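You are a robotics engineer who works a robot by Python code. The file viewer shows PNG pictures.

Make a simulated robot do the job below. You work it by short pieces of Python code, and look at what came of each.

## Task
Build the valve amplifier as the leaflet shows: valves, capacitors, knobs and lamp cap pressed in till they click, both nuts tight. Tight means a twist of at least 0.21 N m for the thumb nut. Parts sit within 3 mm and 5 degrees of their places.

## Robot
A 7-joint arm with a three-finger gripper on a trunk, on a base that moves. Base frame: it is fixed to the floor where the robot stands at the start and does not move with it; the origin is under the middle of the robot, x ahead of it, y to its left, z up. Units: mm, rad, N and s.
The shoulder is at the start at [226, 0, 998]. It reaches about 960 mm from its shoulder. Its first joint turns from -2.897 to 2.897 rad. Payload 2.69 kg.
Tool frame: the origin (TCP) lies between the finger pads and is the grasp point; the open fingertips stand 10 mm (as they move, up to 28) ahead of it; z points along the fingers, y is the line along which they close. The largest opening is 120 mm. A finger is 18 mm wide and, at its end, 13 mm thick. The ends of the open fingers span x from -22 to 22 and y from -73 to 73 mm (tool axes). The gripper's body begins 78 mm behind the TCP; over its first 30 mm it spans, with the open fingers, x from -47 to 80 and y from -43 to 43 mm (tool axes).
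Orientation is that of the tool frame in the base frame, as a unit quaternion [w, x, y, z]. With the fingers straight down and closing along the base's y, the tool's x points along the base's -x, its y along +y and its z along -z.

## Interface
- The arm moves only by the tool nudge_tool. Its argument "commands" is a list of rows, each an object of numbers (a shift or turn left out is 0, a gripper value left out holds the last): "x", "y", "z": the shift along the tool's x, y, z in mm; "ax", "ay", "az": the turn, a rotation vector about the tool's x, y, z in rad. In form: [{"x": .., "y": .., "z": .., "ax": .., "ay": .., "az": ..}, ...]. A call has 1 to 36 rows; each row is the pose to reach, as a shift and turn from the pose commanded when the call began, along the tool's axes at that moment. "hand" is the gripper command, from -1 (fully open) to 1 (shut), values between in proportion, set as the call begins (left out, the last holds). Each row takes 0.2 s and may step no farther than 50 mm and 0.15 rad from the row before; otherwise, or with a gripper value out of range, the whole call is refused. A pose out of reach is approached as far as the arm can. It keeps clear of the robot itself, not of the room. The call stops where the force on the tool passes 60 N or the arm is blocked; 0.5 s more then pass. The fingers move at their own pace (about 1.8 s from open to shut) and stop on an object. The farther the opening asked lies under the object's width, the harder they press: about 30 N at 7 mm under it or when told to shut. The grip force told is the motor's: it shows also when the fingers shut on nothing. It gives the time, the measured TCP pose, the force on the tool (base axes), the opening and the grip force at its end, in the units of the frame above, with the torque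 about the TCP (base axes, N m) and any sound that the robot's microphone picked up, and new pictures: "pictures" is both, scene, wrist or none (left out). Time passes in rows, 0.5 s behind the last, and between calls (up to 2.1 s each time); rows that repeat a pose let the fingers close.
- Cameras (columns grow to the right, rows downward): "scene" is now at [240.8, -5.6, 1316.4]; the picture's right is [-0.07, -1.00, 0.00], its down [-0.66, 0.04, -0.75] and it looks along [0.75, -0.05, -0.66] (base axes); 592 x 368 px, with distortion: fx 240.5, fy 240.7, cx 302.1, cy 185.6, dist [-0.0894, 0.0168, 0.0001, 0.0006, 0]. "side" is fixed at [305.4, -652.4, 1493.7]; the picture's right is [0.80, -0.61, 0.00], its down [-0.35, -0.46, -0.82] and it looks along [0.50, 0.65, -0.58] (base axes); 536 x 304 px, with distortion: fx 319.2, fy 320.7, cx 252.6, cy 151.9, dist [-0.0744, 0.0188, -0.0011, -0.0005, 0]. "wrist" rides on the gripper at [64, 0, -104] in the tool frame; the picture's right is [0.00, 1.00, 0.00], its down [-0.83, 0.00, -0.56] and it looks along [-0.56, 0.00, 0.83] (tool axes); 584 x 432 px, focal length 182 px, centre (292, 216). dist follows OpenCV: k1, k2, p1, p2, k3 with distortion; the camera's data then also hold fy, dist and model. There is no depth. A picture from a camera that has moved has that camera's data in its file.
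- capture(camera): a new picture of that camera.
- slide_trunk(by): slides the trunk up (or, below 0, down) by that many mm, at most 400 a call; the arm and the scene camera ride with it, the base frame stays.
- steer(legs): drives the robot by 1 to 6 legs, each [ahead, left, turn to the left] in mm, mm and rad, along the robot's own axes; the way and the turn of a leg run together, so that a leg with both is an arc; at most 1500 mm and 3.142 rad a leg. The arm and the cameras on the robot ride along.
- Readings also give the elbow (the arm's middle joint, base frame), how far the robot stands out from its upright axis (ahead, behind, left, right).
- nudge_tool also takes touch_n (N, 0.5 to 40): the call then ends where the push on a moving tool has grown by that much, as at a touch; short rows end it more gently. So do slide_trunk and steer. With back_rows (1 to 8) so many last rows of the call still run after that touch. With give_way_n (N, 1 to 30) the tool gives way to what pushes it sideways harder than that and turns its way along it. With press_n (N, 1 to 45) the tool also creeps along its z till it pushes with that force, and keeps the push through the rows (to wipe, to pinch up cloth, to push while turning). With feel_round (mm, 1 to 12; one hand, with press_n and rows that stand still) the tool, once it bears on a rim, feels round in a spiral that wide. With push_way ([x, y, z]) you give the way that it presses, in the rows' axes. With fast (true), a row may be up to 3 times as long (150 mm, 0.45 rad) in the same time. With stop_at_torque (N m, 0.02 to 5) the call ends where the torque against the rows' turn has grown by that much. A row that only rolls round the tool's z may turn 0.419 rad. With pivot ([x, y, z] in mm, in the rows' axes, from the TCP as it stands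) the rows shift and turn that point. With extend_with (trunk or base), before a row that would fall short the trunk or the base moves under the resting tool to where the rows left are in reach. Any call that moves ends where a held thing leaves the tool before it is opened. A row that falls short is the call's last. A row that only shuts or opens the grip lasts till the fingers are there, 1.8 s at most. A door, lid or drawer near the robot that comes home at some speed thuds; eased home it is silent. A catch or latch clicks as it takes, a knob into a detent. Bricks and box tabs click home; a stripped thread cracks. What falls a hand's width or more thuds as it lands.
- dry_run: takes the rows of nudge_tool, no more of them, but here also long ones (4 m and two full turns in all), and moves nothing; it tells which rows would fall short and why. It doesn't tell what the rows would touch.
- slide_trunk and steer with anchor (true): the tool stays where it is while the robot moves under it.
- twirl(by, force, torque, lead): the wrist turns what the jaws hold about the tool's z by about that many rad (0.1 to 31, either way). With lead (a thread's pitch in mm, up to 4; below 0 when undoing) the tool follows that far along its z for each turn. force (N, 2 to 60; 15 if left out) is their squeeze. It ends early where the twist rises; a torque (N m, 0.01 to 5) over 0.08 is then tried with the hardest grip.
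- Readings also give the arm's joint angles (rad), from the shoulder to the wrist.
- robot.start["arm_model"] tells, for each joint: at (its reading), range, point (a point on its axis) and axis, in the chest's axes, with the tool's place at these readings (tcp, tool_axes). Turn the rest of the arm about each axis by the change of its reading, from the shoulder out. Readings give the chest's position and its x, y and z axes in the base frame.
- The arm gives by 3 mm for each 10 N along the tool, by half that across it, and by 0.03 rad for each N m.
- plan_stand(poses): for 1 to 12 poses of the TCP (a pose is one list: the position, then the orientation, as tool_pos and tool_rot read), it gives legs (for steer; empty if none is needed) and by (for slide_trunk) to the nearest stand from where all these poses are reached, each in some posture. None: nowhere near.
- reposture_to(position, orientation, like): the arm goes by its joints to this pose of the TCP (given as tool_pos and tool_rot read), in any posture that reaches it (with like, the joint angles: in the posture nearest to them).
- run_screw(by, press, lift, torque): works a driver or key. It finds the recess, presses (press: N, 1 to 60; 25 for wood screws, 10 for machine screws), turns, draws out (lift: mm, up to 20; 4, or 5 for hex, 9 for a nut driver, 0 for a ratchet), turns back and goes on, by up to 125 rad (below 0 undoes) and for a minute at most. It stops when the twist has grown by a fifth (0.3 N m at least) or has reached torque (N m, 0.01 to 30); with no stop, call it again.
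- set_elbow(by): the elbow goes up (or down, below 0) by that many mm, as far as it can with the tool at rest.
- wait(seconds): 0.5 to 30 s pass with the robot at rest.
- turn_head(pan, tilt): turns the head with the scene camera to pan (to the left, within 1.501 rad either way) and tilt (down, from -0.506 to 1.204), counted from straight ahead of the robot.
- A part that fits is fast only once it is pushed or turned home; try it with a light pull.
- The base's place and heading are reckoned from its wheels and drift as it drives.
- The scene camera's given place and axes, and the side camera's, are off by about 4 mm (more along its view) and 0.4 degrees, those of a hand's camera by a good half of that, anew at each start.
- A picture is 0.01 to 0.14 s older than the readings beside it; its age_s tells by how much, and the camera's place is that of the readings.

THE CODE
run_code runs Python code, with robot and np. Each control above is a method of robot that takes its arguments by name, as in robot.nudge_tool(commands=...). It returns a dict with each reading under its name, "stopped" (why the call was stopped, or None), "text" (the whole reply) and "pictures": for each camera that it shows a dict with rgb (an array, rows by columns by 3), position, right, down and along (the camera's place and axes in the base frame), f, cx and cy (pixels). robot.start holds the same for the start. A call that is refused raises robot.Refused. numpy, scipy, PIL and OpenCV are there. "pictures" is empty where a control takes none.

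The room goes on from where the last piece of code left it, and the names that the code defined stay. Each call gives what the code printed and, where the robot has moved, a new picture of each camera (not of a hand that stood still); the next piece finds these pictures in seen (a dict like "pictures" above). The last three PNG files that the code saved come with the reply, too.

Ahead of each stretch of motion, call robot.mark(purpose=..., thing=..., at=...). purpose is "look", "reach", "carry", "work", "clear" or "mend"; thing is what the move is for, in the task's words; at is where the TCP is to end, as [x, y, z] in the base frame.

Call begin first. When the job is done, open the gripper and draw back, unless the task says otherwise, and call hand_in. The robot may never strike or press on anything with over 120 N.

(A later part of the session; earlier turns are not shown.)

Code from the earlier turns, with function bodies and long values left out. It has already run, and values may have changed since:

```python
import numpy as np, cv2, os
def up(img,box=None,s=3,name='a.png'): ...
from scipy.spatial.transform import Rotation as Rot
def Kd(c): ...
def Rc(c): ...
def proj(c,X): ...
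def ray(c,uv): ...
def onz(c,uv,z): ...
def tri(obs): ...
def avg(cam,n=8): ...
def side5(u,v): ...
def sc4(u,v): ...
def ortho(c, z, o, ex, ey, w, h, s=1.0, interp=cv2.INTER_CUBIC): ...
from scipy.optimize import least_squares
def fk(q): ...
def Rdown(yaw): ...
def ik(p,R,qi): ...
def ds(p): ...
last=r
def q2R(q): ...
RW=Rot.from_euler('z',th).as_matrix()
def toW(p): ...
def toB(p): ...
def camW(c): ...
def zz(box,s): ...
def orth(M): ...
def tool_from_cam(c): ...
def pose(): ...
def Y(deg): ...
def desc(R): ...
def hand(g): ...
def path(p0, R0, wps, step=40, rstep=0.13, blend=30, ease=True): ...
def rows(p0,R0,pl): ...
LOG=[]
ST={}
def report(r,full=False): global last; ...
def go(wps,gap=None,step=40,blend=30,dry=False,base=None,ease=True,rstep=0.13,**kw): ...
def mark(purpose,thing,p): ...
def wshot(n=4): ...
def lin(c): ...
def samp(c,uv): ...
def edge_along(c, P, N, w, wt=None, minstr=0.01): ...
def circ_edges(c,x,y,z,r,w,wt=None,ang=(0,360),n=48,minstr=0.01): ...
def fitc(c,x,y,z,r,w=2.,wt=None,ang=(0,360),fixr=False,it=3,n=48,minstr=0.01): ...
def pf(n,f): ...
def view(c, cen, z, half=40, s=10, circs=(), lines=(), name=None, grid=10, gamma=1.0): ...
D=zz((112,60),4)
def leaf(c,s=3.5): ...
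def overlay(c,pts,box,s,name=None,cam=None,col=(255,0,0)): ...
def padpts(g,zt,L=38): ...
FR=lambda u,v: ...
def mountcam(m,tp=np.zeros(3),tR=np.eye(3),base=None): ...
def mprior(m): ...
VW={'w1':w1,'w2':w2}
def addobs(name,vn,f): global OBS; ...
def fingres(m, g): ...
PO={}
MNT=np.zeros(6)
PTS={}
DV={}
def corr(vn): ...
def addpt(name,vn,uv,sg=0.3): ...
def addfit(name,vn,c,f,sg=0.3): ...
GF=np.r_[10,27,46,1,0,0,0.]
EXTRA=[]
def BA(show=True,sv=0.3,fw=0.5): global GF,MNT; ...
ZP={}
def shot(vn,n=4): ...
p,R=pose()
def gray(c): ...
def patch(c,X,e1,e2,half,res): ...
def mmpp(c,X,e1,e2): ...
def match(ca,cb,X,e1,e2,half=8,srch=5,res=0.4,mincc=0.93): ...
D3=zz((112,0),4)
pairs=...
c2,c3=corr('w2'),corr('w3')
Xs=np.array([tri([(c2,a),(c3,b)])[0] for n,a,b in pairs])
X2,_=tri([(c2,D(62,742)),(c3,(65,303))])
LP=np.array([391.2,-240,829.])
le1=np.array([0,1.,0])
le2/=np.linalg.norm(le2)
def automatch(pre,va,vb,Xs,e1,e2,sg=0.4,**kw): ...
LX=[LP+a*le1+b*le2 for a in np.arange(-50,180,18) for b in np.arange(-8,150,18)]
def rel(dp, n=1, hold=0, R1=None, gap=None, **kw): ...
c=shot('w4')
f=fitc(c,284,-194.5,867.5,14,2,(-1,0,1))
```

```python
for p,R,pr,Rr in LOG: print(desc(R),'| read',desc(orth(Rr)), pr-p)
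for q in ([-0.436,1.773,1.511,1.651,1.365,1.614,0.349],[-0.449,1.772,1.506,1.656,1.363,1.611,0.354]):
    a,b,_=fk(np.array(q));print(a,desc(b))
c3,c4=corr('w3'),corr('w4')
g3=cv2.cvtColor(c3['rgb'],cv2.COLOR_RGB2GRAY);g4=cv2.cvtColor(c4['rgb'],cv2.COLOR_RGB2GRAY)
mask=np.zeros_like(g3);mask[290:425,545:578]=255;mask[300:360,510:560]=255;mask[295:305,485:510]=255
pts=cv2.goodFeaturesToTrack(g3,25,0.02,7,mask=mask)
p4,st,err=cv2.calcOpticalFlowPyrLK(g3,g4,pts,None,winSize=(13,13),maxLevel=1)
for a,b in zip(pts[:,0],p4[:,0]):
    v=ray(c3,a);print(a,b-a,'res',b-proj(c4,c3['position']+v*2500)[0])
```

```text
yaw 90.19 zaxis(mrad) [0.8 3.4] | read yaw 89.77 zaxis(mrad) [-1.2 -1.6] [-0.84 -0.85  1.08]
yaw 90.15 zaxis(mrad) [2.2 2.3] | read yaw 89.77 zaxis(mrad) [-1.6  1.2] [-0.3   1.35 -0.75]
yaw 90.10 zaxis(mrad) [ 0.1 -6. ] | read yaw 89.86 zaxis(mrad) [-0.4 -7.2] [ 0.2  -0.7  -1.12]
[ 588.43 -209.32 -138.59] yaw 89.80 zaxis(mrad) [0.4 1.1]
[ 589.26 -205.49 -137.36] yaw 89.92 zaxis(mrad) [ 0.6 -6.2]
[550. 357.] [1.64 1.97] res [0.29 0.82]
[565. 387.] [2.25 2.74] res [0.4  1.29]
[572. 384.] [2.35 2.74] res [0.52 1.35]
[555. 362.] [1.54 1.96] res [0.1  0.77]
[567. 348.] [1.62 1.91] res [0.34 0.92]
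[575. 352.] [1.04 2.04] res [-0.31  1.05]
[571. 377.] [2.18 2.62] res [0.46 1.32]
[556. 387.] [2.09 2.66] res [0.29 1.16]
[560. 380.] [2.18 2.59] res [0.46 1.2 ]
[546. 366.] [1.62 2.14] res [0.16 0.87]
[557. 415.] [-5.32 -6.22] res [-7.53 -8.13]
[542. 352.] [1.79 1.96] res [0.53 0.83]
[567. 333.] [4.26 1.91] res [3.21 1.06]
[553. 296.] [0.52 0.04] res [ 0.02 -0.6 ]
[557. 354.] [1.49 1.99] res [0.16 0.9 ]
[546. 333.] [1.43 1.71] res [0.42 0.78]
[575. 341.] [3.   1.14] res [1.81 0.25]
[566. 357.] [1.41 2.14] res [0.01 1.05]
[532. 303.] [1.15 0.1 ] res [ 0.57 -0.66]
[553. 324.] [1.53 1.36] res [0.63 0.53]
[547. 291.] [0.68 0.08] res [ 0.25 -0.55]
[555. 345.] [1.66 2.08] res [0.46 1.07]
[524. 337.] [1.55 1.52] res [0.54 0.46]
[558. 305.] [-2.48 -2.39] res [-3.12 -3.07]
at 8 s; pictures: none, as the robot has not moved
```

```python
RFIX=Rot.from_euler('z',np.radians(-0.29)).as_matrix()
def pose():
    c=robot.capture(camera='wrist')['pictures']['wrist'];p,R=tool_from_cam(c);R=RFIX@R
    pr=toW(last['tool_pos']);Rr=RW.T@q2R(last['tool_rot']);ST['dif']=pr-p
    if np.abs(pr-p).max()>3.5: return p,R
    return (p+pr)/2,orth(R+Rr)
for vn,(p,R,pr,Rr) in zip(['w2','w3','w4'],LOG): VW[vn]['tp']=(p+pr)/2;VW[vn]['tR']=orth(RFIX@R+Rr)
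VW['w1']['tR']=RFIX@VW['w1']['tR']
def shot(vn,n=4):
    VW[vn]=wshot(n);VW[vn]['tp'],VW[vn]['tR']=pose();gray(VW[vn]);DV.pop(vn,None);return corr(vn)
def vpose(vn,d=None):
    if d is None:d=DV.get(vn,np.zeros(6))
    return VW[vn]['tp']+d[:3],Rot.from_rotvec(d[3:]).as_matrix()@VW[vn]['tR']
def corr(vn):
    c=VW[vn];lin(c);gray(c);return mountcam(MNT,*vpose(vn),c)
def report(r,full=False):
    global last;last=r
    p,R=pose();ST['p'],ST['R']=p,R
    print('t',r['time_s'],'stop',r['stopped'],'| tcp',p,desc(R),'dif',ST['dif'].round(1),'| F',(RW.T@np.array(r['wrist_force'])).round(1),'M',RW.T@np.array(r['moment']),'gap',r['finger_gap'],'grip',r['grasp_force'],'q',r['joint angles'])
    skip=('time_s','tool_pos','tool_rot','wrist_force','moment','finger_gap','grasp_force','joint angles','elbow','trunk travel','robot x','stands out','chest','head pan','joints allow')
    for l in r['text'].split('\n'):
        if full or not l.startswith(skip): print('   ',l)
    return r
DV={}
from scipy.sparse import lil_matrix
def BA(show=True,sv=0.55,sr=0.0018,fw=0.5):
    global MNT,GF
    names=[n for n in PO if len(PO[n])>=2 or n in ZP];vs=sorted({v for n in names for v in PO[n]})
    for n in names:
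        if n not in PTS:
            PTS[n]=tri([(corr(v),o[0]) for v,o in PO[n].items()])[0] if len(PO[n])>1 else onz(corr(list(PO[n])[0]),list(PO[n].values())[0][0],ZP[n][0])
    idx={n:i for i,n in enumerate(names)}
    byv={v:[n for n in names if v in PO[n]] for v in vs}
    U={v:np.array([PO[n][v][0] for n in byv[v]]) for v in vs};SG={v:np.array([PO[n][v][1] for n in byv[v]])[:,None] for v in vs};I={v:[idx[n] for n in byv[v]] for v in vs}
    o=13+6*len(vs);sc=np.r_[[sv]*3,[sr]*3]
    def res(x,det=False):
        m=x[:6];g=x[6:13];dv=x[13:o].reshape(-1,6);X=x[o:].reshape(-1,3)
        out=[fingres(m,g)*fw,mprior(m)*np.r_[1,1,1,.7,.7,.5],(dv/sc).ravel()];dd={}
        for k,v in enumerate(vs):
            c=mountcam(m,*vpose(v,dv[k]),dict(f=182.5,cx=291.5,cy=215.5));e=proj(c,X[I[v]])-U[v];dd[v]=e;out.append((e/SG[v]).ravel())
        out.append([(X[idx[n],2]-z)/s_ for n,(z,s_) in ZP.items() if n in idx])
        for fn in EXTRA: out.append(fn(m,{n:X[i] for n,i in idx.items()}))
        return dd if det else np.concatenate(out)
    x0=np.r_[MNT,GF,np.concatenate([DV.get(v,np.zeros(6)) for v in vs]),np.concatenate([PTS[n] for n in names])]
    s=least_squares(res,x0,loss='soft_l1',f_scale=2.,x_scale='jac',max_nfev=15);x=s.x;sd=np.sqrt(np.diag(np.linalg.inv(s.jac.T@s.jac+1e-9*np.eye(len(x)))))
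    MNT=x[:6];GF=x[6:13]
    for k,v in enumerate(vs):DV[v]=x[13+6*k:19+6*k]
    for n,i in idx.items():PTS[n]=x[o+3*i:o+3*i+3]
    print('mount',MNT[:3],MNT[3:]*1000,'sd',sd[:3],sd[3:6]*1000,'fing',GF)
    dd=res(x,True)
    if show:
        for v in vs: print(' ',v,'dv',DV[v][:3].round(1),(DV[v][3:]*1000).round(1),'rms %.2f'%np.sqrt((dd[v]**2).mean()),{n:e.round(1).tolist() for n,e in zip(byv[v],dd[v]) if np.abs(e).max()>.6})
        for n,i in idx.items():
            if (show is True and not n[0] in'LT') or (show is not True and n in show): print('  ',n,PTS[n],'sd',sd[o+3*i:o+3*i+3],len(PO[n]))
for n in('L94','L112'):PO.pop(n)
BA()
mark('carry','capacitor',[258,235,1005])
wp=[([283,-194,960],Y(90),30),([280,-150,1005],Y(90)),([258,235,1005],Y(90))]
go(wp,dry=True)
r=go(wp,step=42)
c=shot('w5');up(c['rgb'],(112,0,472,310),4,'a.png')
```

```text
mount [ 1.72  0.34 -2.3 ] [ 2.27 -3.51 -5.24] sd [0.57 0.39 1.22] [2.42 2.44 2.47] fing [10.48 27.4  46.59  1.79  0.26 -0.25 -0.95]
  w1 dv [0.1 0.1 0.1] [ 0.2 -0.7  0.7] rms 0.26 {}
  w2 dv [ 0.2 -0.3  0.1] [-0.2 -0.2 -0.4] rms 0.08 {}
  w3 dv [-0.3 -0.2 -0.1] [0.3 0.4 0.8] rms 0.08 {}
  w4 dv [-0.   0.4 -0.1] [-0.2 -0.5 -0.7] rms 0.07 {}
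   cap1 [ 283.68 -194.76  867.05] sd [0.39 0.79 1.63] 3
   cap2 [ 310.99 -290.45  868.15] sd [0.58 0.75 1.87] 3
   nut1 [ 177.25 -302.28  819.65] sd [0.96 0.82 1.97] 2
16 every row is in reach
t 12.2 stop None | tcp [ 262.12  238.11 1004.36] yaw 89.81 zaxis(mrad) [-1.1  1.6] dif [-0.5  1.   2.3] | F [-0.3 -0.6 -0.7] M [0.01 0.01 0.01] gap 33.4 grip 29.7 q [-1.258, 1.901, 1.279, 1.51, 1.244, 1.866, 1.225]
    rows 16 miss [ 4.12  3.11 -0.64]
at 12 s; pictures: scene, wrist, side, a.png
```

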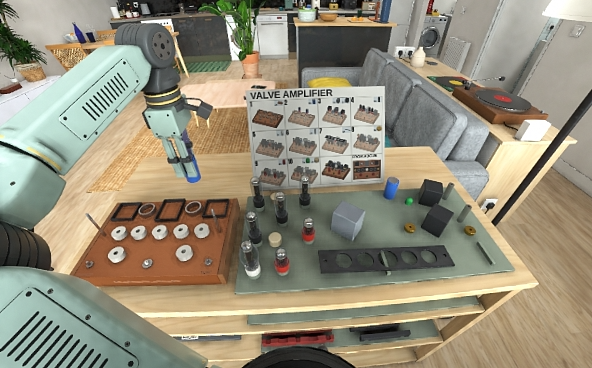

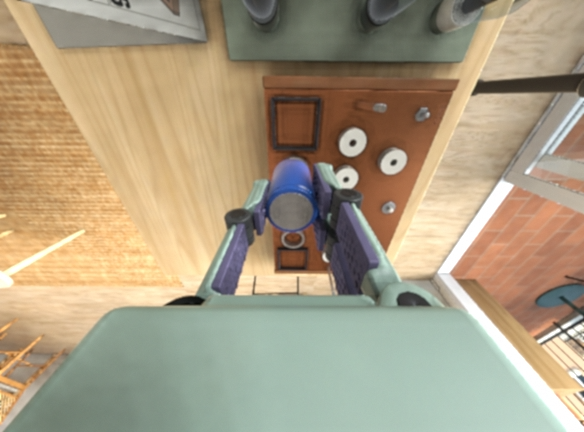

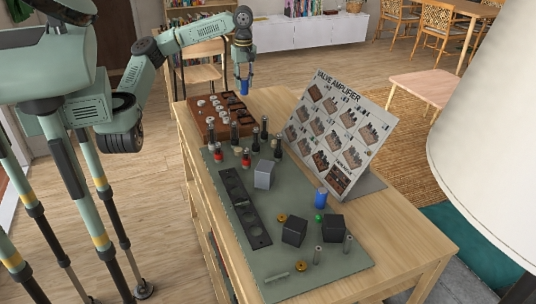

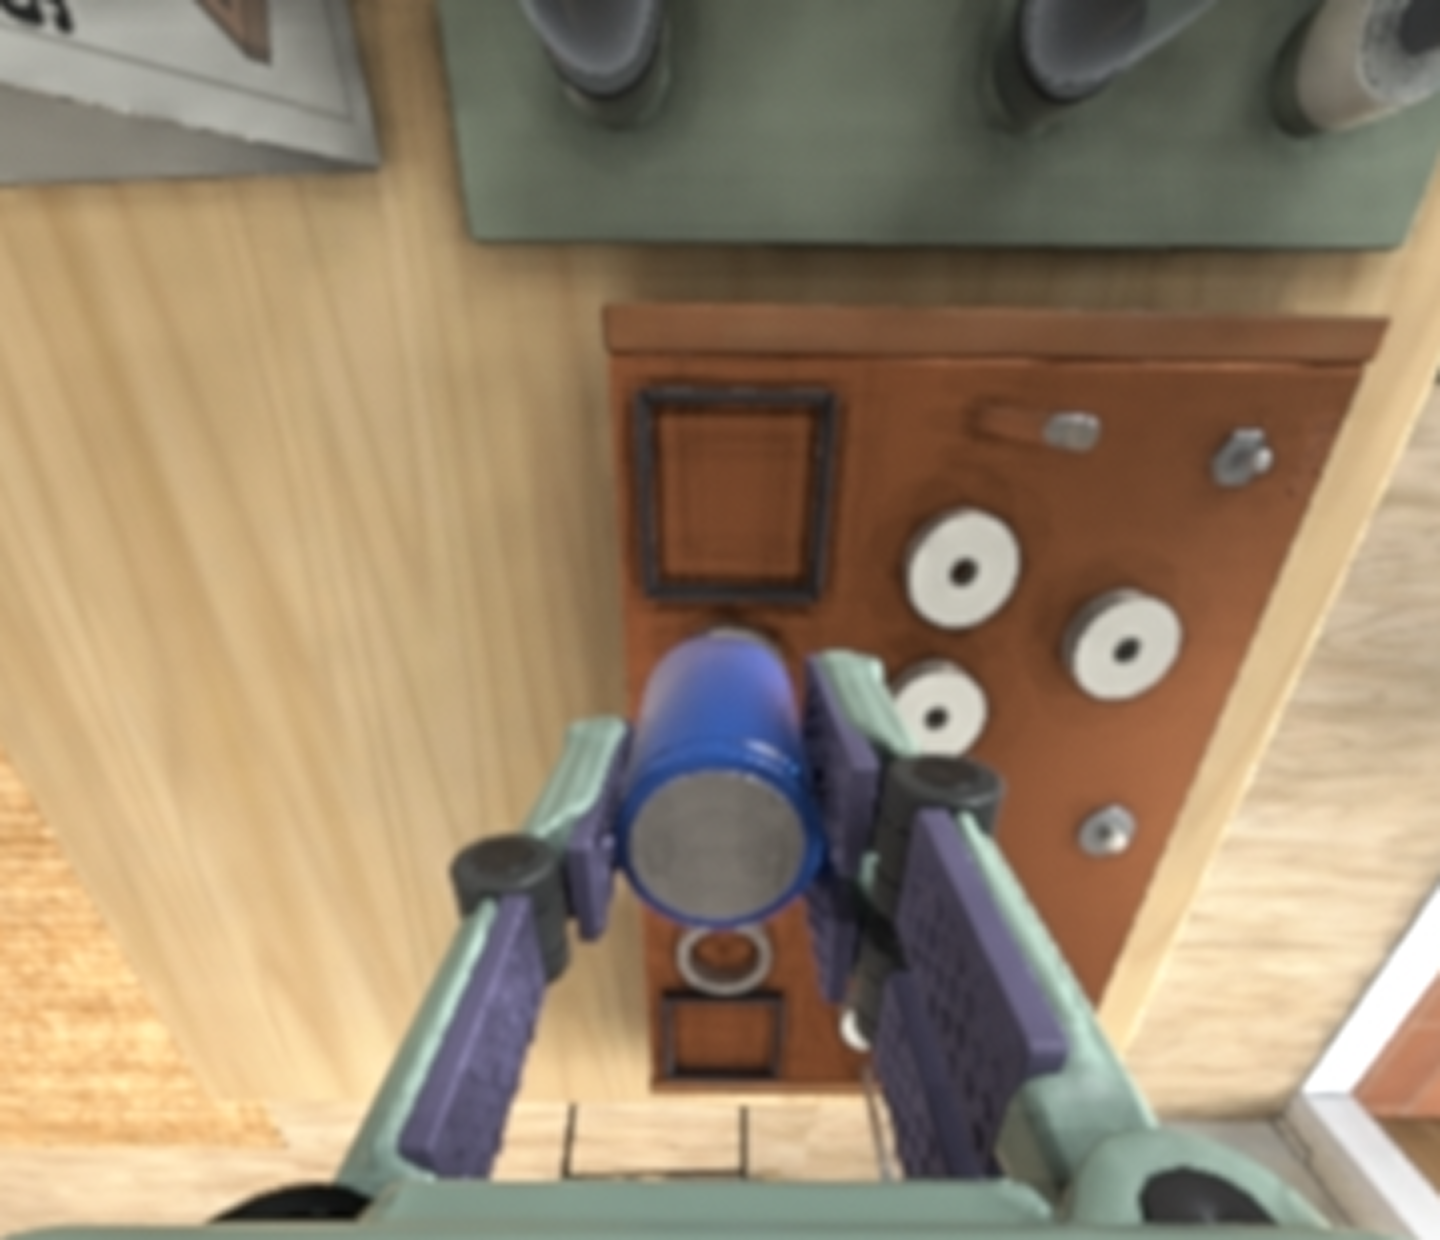

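```python
h2=camW(avg('scene',12))
up(h2['rgb'],(240,84,392,192),10,'a.png')
up(h2['rgb'],(228,170,378,290),9,'b.png')
c=corr('w5')
view(c,(180,290),860,(160,130),4.5,name='c.png',grid=20)
```

```text
at 12 s; pictures: a.png, b.png, c.png
```

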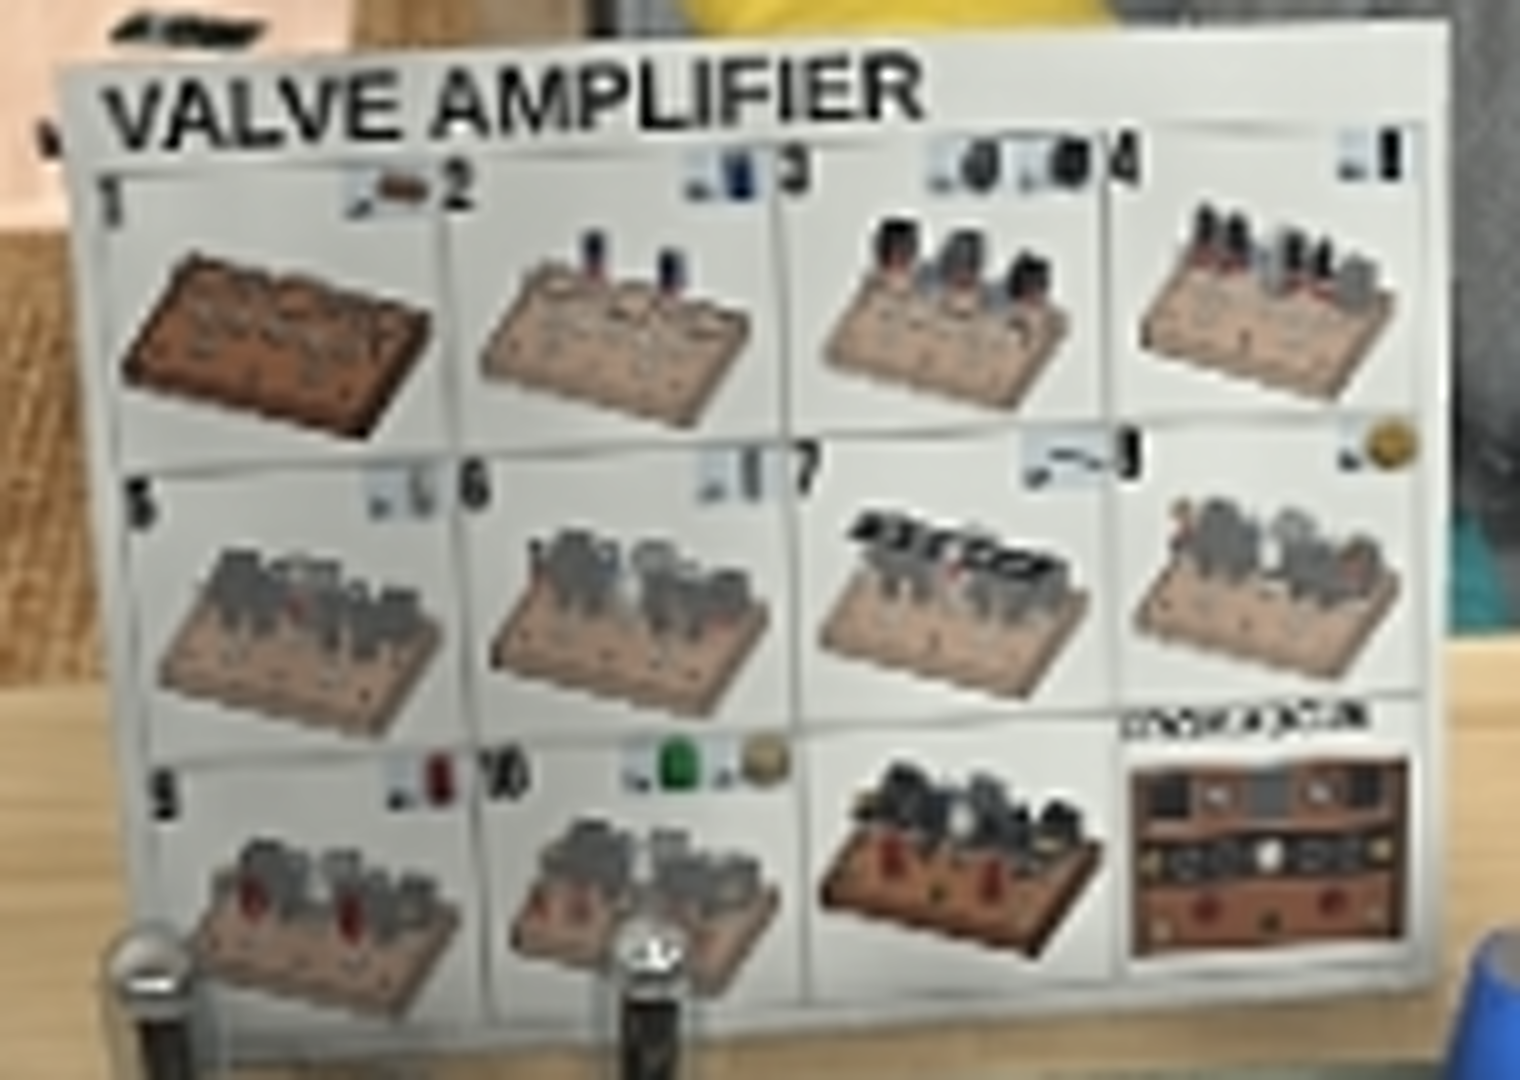

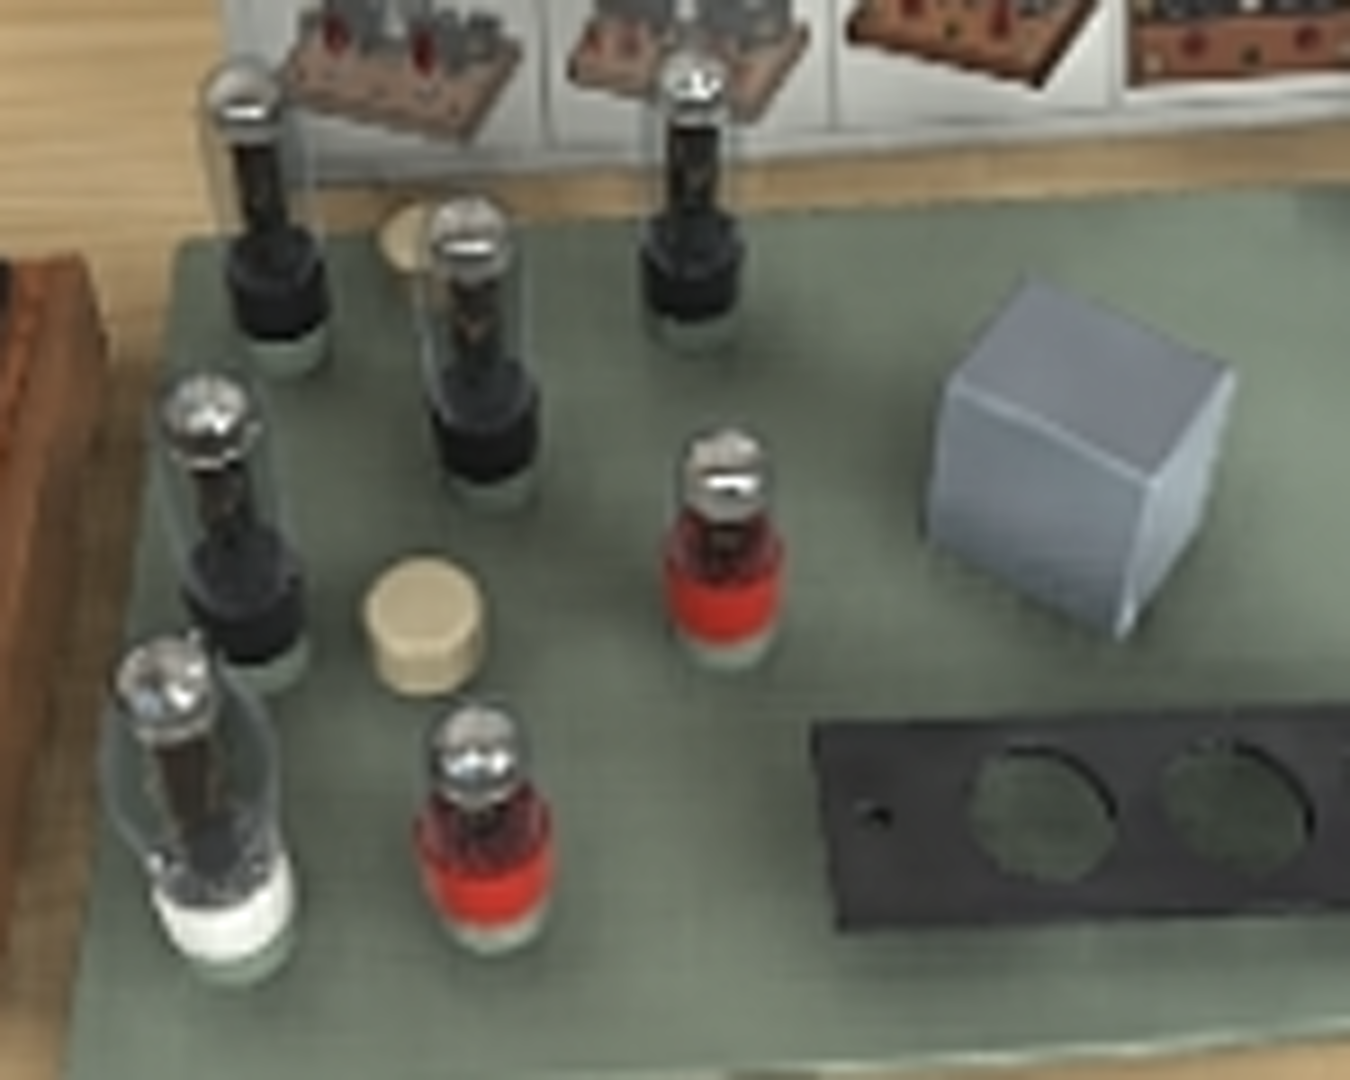

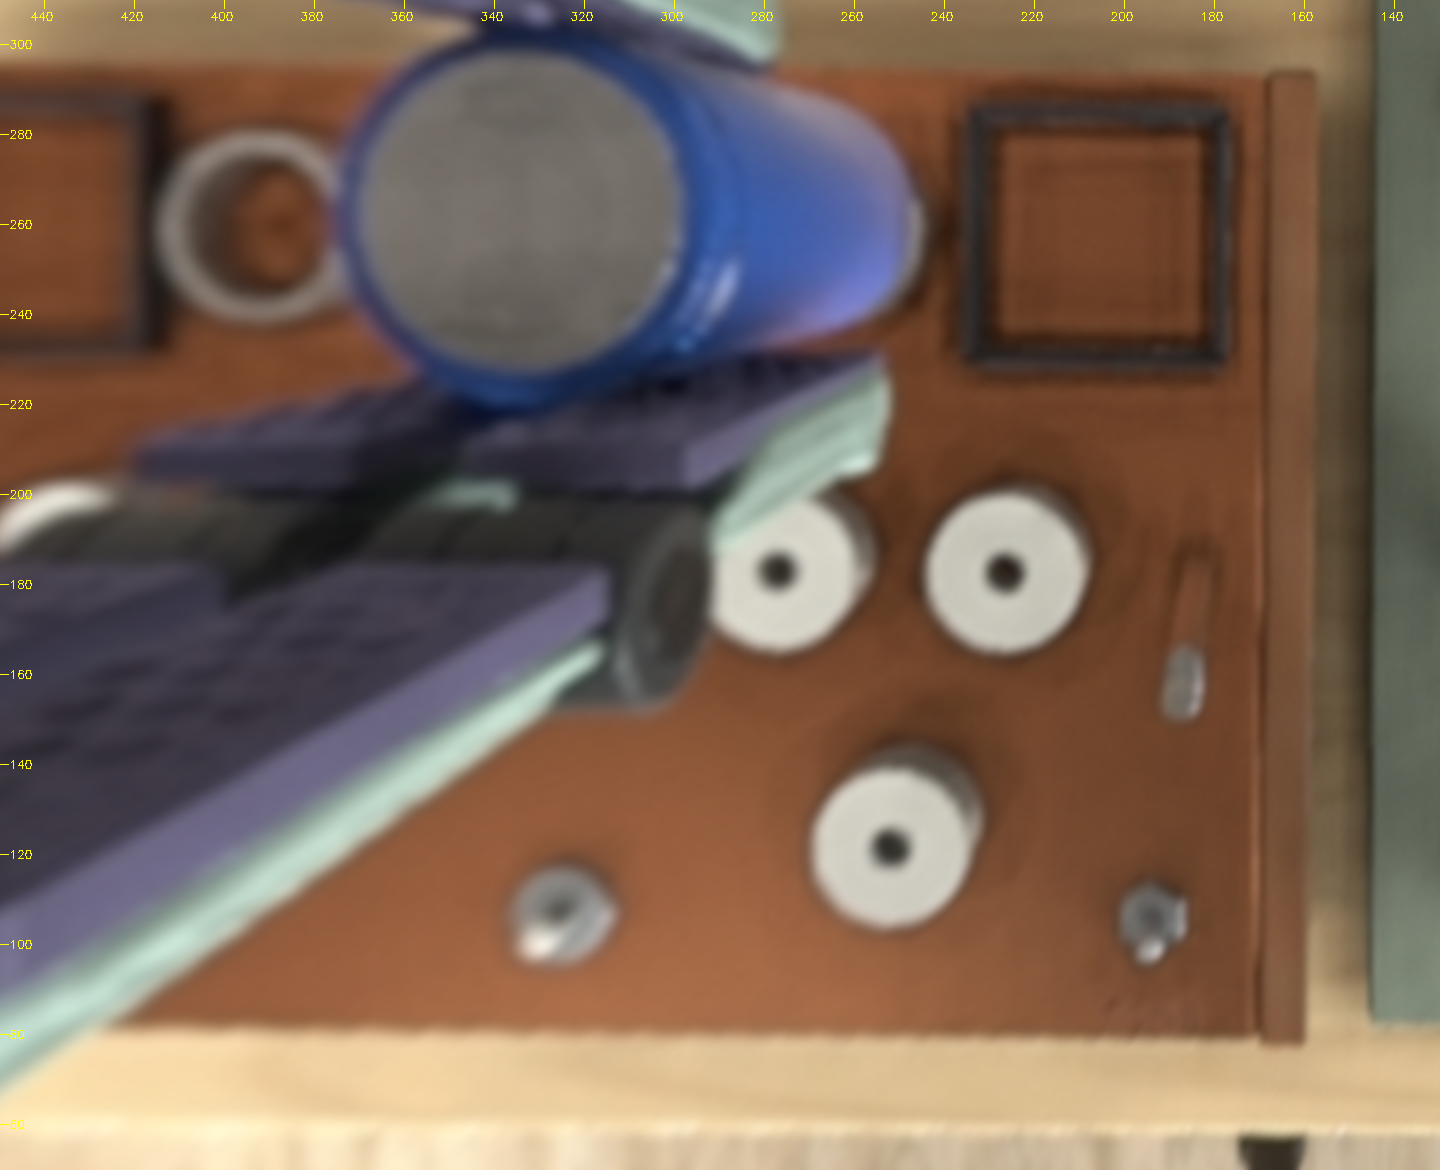

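```python
LUM=np.array([.299,.587,.114])
def sock(name,vn,x,y,z=860,hole=True,ang=(0,360),sg=.15):
    c=corr(vn)
    f=fitc(c,x,y,z,4.2,2.5,LUM,n=24);f=fitc(c,f['x'],f['y'],z,f['r'],1.5,LUM,n=24);addfit(name,vn,c,f,sg);return f
c=corr('w5')
for n,x,y in [('s5',182.7,226.5),('s4',183,277),('r2',121.5,252)]:
    f=sock(n,'w5',x,y);pf('   outer',fitc(c,f['x'],f['y'],860,17.8,1.5,(0,-.3,-1),ang=(90,250) if n!='s4' else (140,250)))
f=fitc(c,259.5,392,860,21.5,2,(0,-.3,-1),ang=(-20,200));addfit('ringL','w5',c,f,.3)
mark('carry','capacitor',[259.5,391,935])
r=go([([259.5,375,975],Y(90)),([259.5,391,935],Y(90))],step=36)
c=shot('w6');up(c['rgb'],(152,0,512,310),4,'a.png');view(c,(190,370),860,(130,110),5.5,name='b.png',grid=20)
```

```text
s5@w5 (182.53 226.62 860.0) r 4.07 n 24 rms 0.06
   outer (182.59 226.75 860.0) r 17.48 n 48 rms 0.05
s4@w5 (183.06 277.21 860.0) r 3.85 n 24 rms 0.04
   outer (183.63 277.23 860.0) r 18.12 n 48 rms 0.08
r2@w5 (121.57 251.97 860.0) r 3.98 n 24 rms 0.09
   outer (121.32 252.23 860.0) r 17.24 n 48 rms 0.07
ringL@w5 (259.56 393.57 860.0) r 21.22 n 47 rms 0.13
t 14.1 stop None | tcp [258.25 389.3  935.41] yaw 89.86 zaxis(mrad) [0.8 0.4] dif [-0.5 -2.6 -0.2] | F [ 0.2 -0.8 -0.5] M [0.   0.02 0.04] gap 33.4 grip 29.5 q [-1.332, 1.787, 1.389, 1.265, 1.415, 1.806, 1.604]
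    rows 7 miss [-1.25 -1.7   0.41]
at 14 s; pictures: scene, wrist, side, a.png, b.png
```

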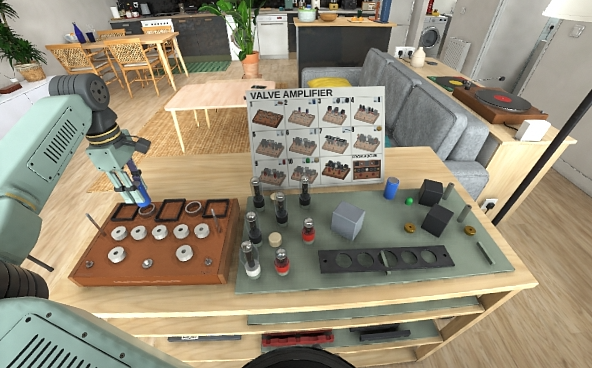

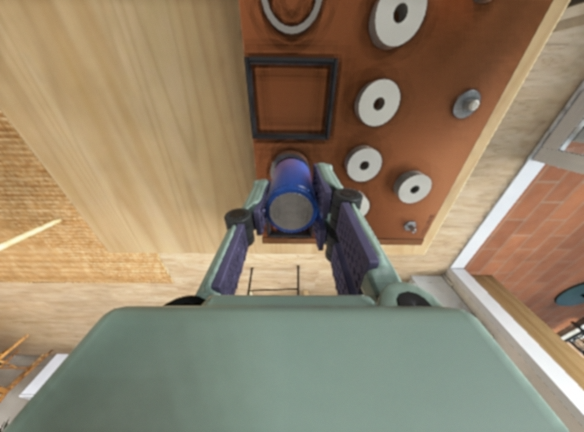

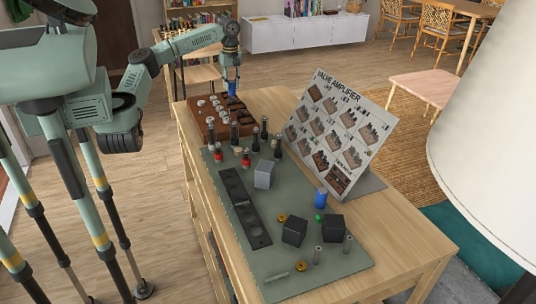

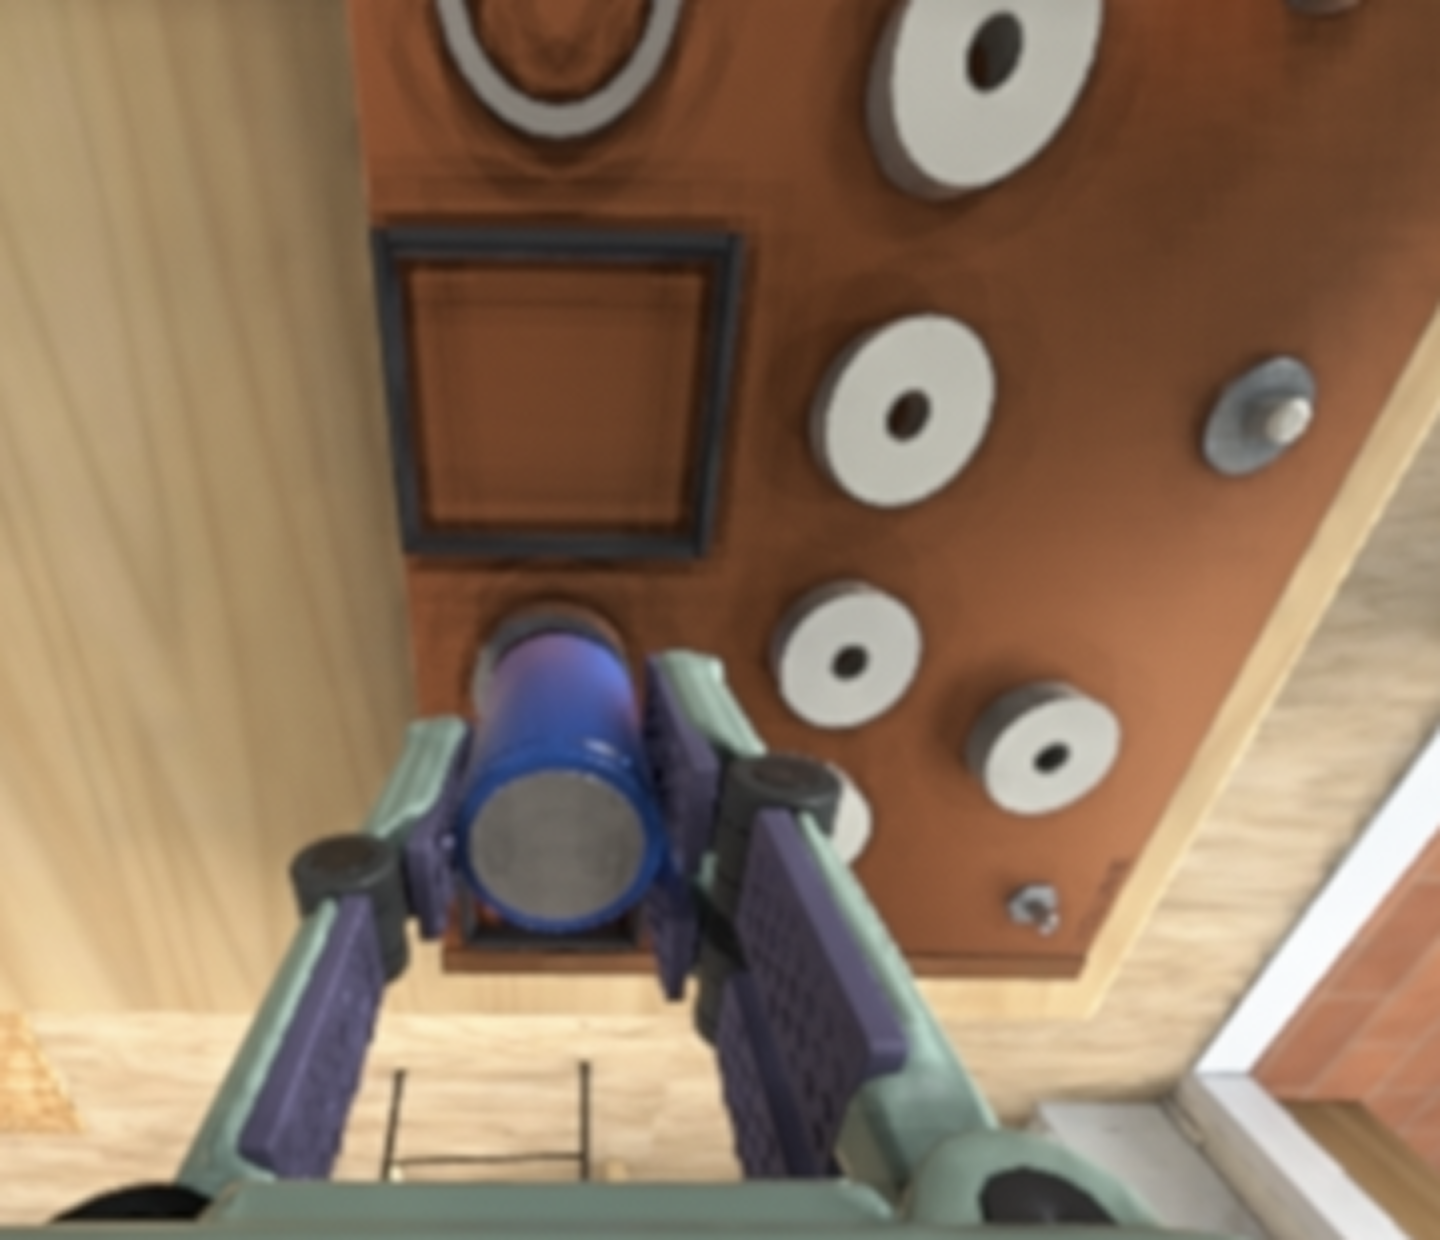

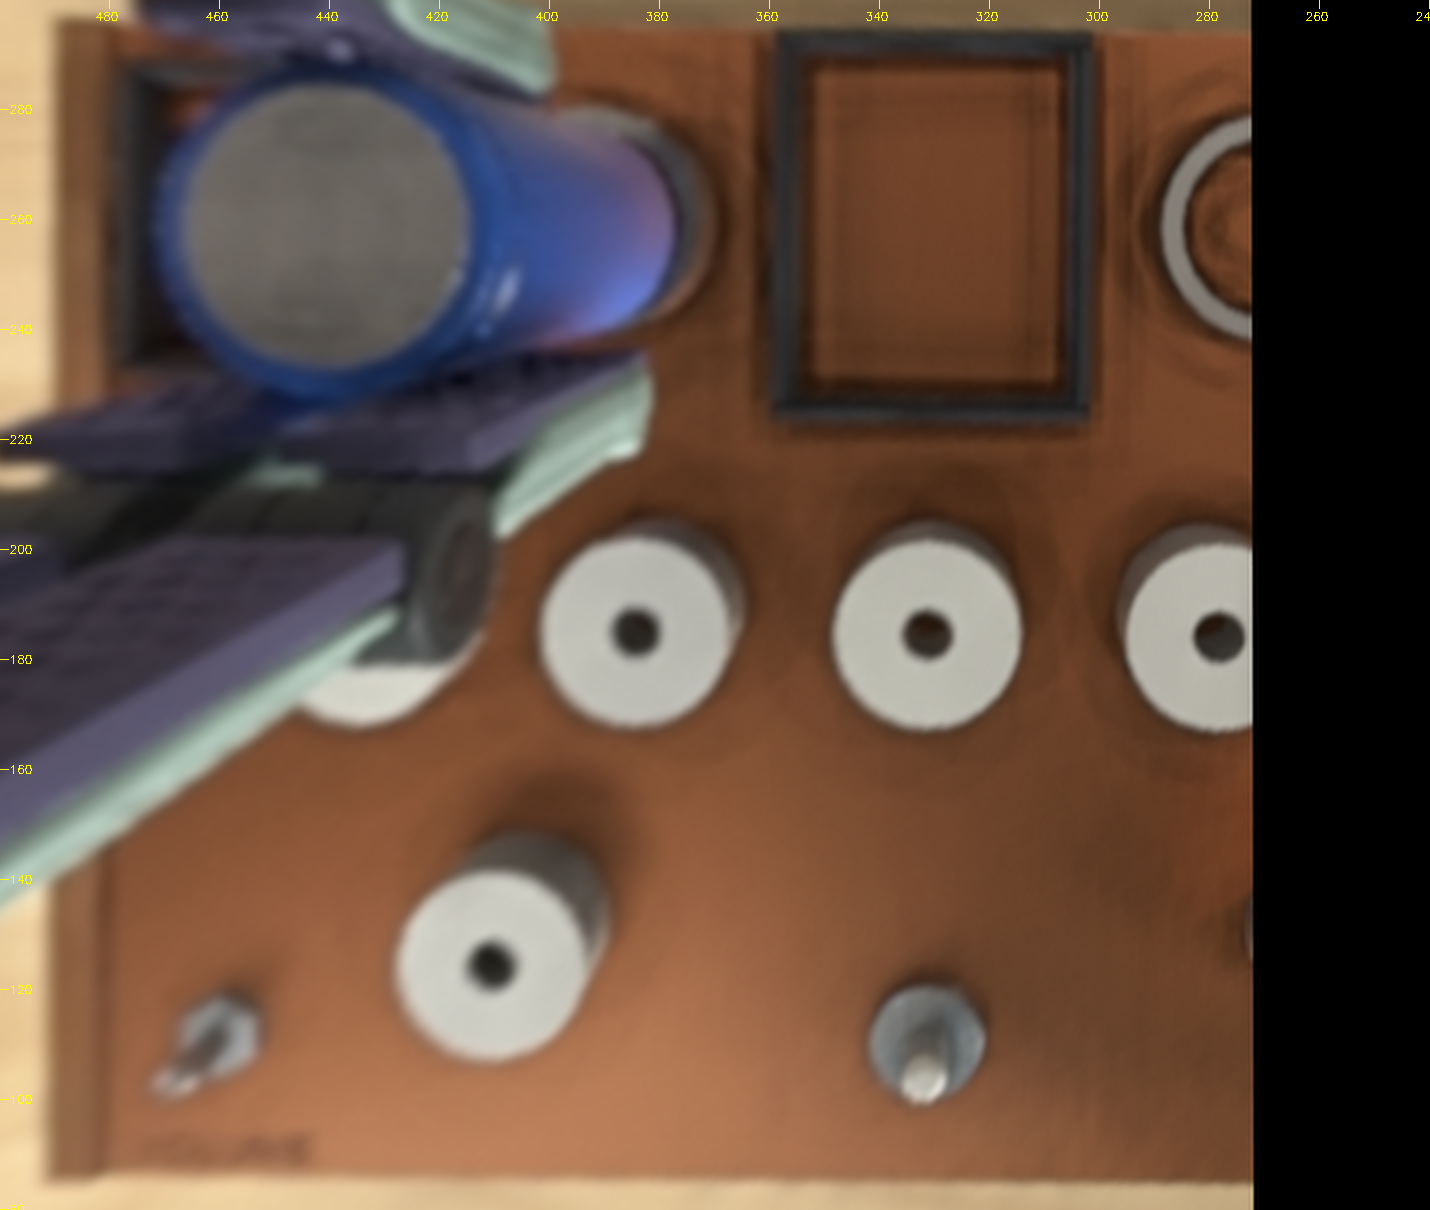

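```python
c=corr('w6')
for n,x,y in [('s4',184,278.2),('s3',184.3,331.2),('s2',184.7,384.3),('r1',124.3,410.5)]:
    f=sock(n,'w6',x,y);pf('   outer',fitc(c,f['x'],f['y'],860,17.3,1.5,(0,-.3,-1),ang=(0,360) if n!='s4' else (0,180)))
f=fitc(c,258.3,268,860,21,1.5,-LUM,ang=(10,170));pf('ringR out',f);fi=fitc(c,258.3,268,860,16.8,1.5,LUM,ang=(10,170));pf('ringR in',fi)
f['x'],f['y']=(f['x']+fi['x'])/2,(f['y']+fi['y'])/2;addfit('ringR','w6',c,f,.4)
f=fitc(c,167.9+17.3,435,860,17.3,1.5,(0,-.3,-1),ang=(140,230),fixr=True);addfit('s1','w6',c,f,.5)
# lamp base, bulb
f=fitc(c,110.3,331.4,860,10.5,2,(1,0,-1.5),ang=(-140,140));addfit('lampb','w6',c,f,.4)
c5=corr('w5');f=fitc(c5,106.5,324.5,860,11,2,(1,0,-1.5),ang=(-170,80));addfit('lampb','w5',c5,f,.5)
PAIRS=[('s1','s5'),('s2','s4'),('r1','r2'),('ringL','ringR'),('studL','studR'),('kL','kR')]
def chframe(X):
    S=np.array([X[n] for n in('s1','s2','s3','s4','s5') if n in X]);u=np.linalg.svd(S[:,:2]-S[:,:2].mean(0))[2][0];u=u*np.sign(u[1])
    return X['s3'],np.array([[u[1],-u[0],0],[u[0],u[1],0],[0,0,1]])
def chassis_con(m,X):
    o,Rm=chframe(X);l={n:Rm@(p-o) for n,p in X.items() if n[0] not in 'LT'};out=[]
    for n in('s1','s2','s4','s5'):out+=[l[n][0]/.08,l[n][2]/.1]
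    for n in('r1','r2'):out+=[l[n][2]/.1]
    for a,b in PAIRS:
        if a in l and b in l: out+=list((l[a]*[1,-1,1]-l[b])/.1)
    for n in('lampb','lampt'):
        if n in l: out.append(l[n][1]/.1)
    for n in('studL','studR'):
        if n in l: out.append(l[n][0]/.1)
    return np.array(out)
EXTRA[:]=[chassis_con]
for n in('s1','s2','s3','s4','s5','r1','r2','ringL','ringR'):ZP[n]=(860,10)
BA()
```

```text
s4@w6 (184.07 278.31 860.0) r 4.56 n 21 rms 0.04
   outer (183.99 278.31 860.0) r 16.95 n 48 rms 0.07
s3@w6 (184.53 331.28 860.0) r 4.41 n 24 rms 0.11
   outer (184.55 331.36 860.0) r 17.05 n 48 rms 0.08
s2@w6 (184.96 384.32 860.0) r 4.21 n 24 rms 0.07
   outer (185.04 384.45 860.0) r 17.13 n 47 rms 0.11
r1@w6 (124.29 410.53 860.0) r 4.13 n 24 rms 0.11
   outer (124.40 410.56 860.0) r 17.06 n 47 rms 0.12
ringR out (258.57 267.95 860.0) r 20.82 n 45 rms 0.08
ringR in (258.54 268.15 860.0) r 16.71 n 43 rms 0.06
ringR@w6 (258.56 268.05 860.0) r 20.82 n 45 rms 0.08
s1@w6 (185.50 434.75 860.0) r 17.30 n 48 rms 0.07
lampb@w6 (110.41 331.51 860.0) r 10.41 n 48 rms 0.16
lampb@w5 (106.78 324.99 860.0) r 10.71 n 44 rms 0.15
mount [ 1.77  0.38 -2.71] [ 2.3  -2.98 -4.62] sd [0.55 0.36 1.17] [2.3  2.12 2.27] fing [10.3  27.27 46.72  1.77  0.34 -0.24 -0.94]
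  w1 dv [0.1 0.1 0.1] [ 0.2 -0.8  0.8] rms 0.26 {}
  w2 dv [ 0.2 -0.3  0.1] [-0.2 -0.2 -0.3] rms 0.08 {}
  w3 dv [-0.3 -0.3 -0.2] [0.3 0.4 0.7] rms 0.08 {}
  w4 dv [-0.   0.4 -0.1] [-0.2 -0.4 -0.7] rms 0.07 {}
  w5 dv [ 0.2  0.1 -0.2] [ 0.2 -0.5  0.2] rms 0.06 {}
  w6 dv [-0.1 -0.2  0.3] [-0.4  0.5 -0.5] rms 0.05 {}
   cap1 [ 283.67 -194.83  867.31] sd [0.39 0.78 1.58] 3
   cap2 [ 310.97 -290.63  868.36] sd [0.58 0.72 1.82] 3
   nut1 [ 177.09 -302.41  819.9 ] sd [0.95 0.81 1.93] 2
   s5 [182.56 226.84 859.17] sd [0.73 0.71 1.57] 1
   s4 [183.1  277.64 859.17] sd [0.67 0.69 1.57] 2
   r2 [121.35 252.35 859.17] sd [0.97 0.72 1.57] 1
   ringL [259.64 392.87 860.89] sd [0.6  1.28 2.35] 1
   s3 [183.65 331.09 859.17] sd [0.65 0.76 1.57] 1
   s2 [184.2  384.55 859.17] sd [0.66 0.95 1.57] 1
   r1 [123.   411.11 859.16] sd [0.94 1.08 1.57] 1
   ringR [258.33 267.75 860.89] sd [0.6  0.97 2.36] 1
   s1 [184.73 435.35 859.17] sd [0.71 1.17 1.57] 1
   lampb [100.12 331.95 848.51] sd [1.56 0.81 2.2 ] 2
at 14 s; pictures: none, as the robot has not moved
```

```python
def toolcam(vn):
    # camera in a frame fixed to the tool, axes as the bench's at yaw 90 (z up), origin TCP
    c=VW[vn];lin(c);gray(c);return mountcam(MNT,np.zeros(3),Y(90),c)
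for vn in('w4','w5','w6'):
    t=toolcam(vn);zt=PTS['cap1'][2]-vpose('w4')[0][2]
    f=fitc(t,0,0,zt,14.3,2,(-1,0,1));pf(vn+' in hand',f)
    fo=fitc(t,f['x'],f['y'],zt-1,17,1.5,(1,0,-1),ang=(50,130),fixr=True);pf('    outer',fo)
for H in (54,56,58,60):
    fb=fitc(toolcam('w5'),0,0,zt-H,16.7,3,(0,0,-1),ang=(215,325),fixr=True);pf('bottom H %d'%H,fb)
print(vpose('w6')[0],desc(vpose('w6')[1]),vpose('w4')[0],desc(vpose('w4')[1]))
c=corr('w6');rl=PTS['ringL']
view(c,rl,rl[2],35,14,[(*rl,20.8),(*rl,16.9)],name='a.png',gamma=.7)
t=toolcam('w5');a=np.radians(np.arange(0,360,10))
pts=np.r_[[[f['x']+16.8*np.cos(k),f['y']+16.8*np.sin(k),zt-h] for k in a for h in(1,56)]]
overlay(VW['w5'],pts,(252,145,332,240),12,'b.png',cam=t);
```

```text
w4 in hand (-0.01 -1.04 6.0) r 14.19 n 48 rms 0.07
    outer (0.03 -0.18 5.0) r 17.00 n 48 rms 0.07
w5 in hand (-0.01 -1.16 6.0) r 14.17 n 48 rms 0.08
    outer (-0.08 -0.19 5.0) r 17.00 n 48 rms 0.10
w6 in hand (0.03 -0.98 6.0) r 14.28 n 48 rms 0.09
    outer (-0.24 0.24 5.0) r 17.00 n 48 rms 0.08
bottom H 54 (-0.60 -3.66 -48.0) r 16.70 n 31 rms 0.16
bottom H 56 (-0.64 -3.17 -50.0) r 16.70 n 34 rms 0.24
bottom H 58 (-0.64 -2.67 -52.0) r 16.70 n 37 rms 0.29
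bottom H 60 (-0.68 -2.16 -54.0) r 16.70 n 37 rms 0.28
[258.12 389.14 935.7 ] yaw 89.83 zaxis(mrad) [ 0.3 -0.1] [ 282.69 -193.73  861.32] yaw 89.79 zaxis(mrad) [ 0.3 -6.8]
at 14 s; pictures: a.png, b.png
```

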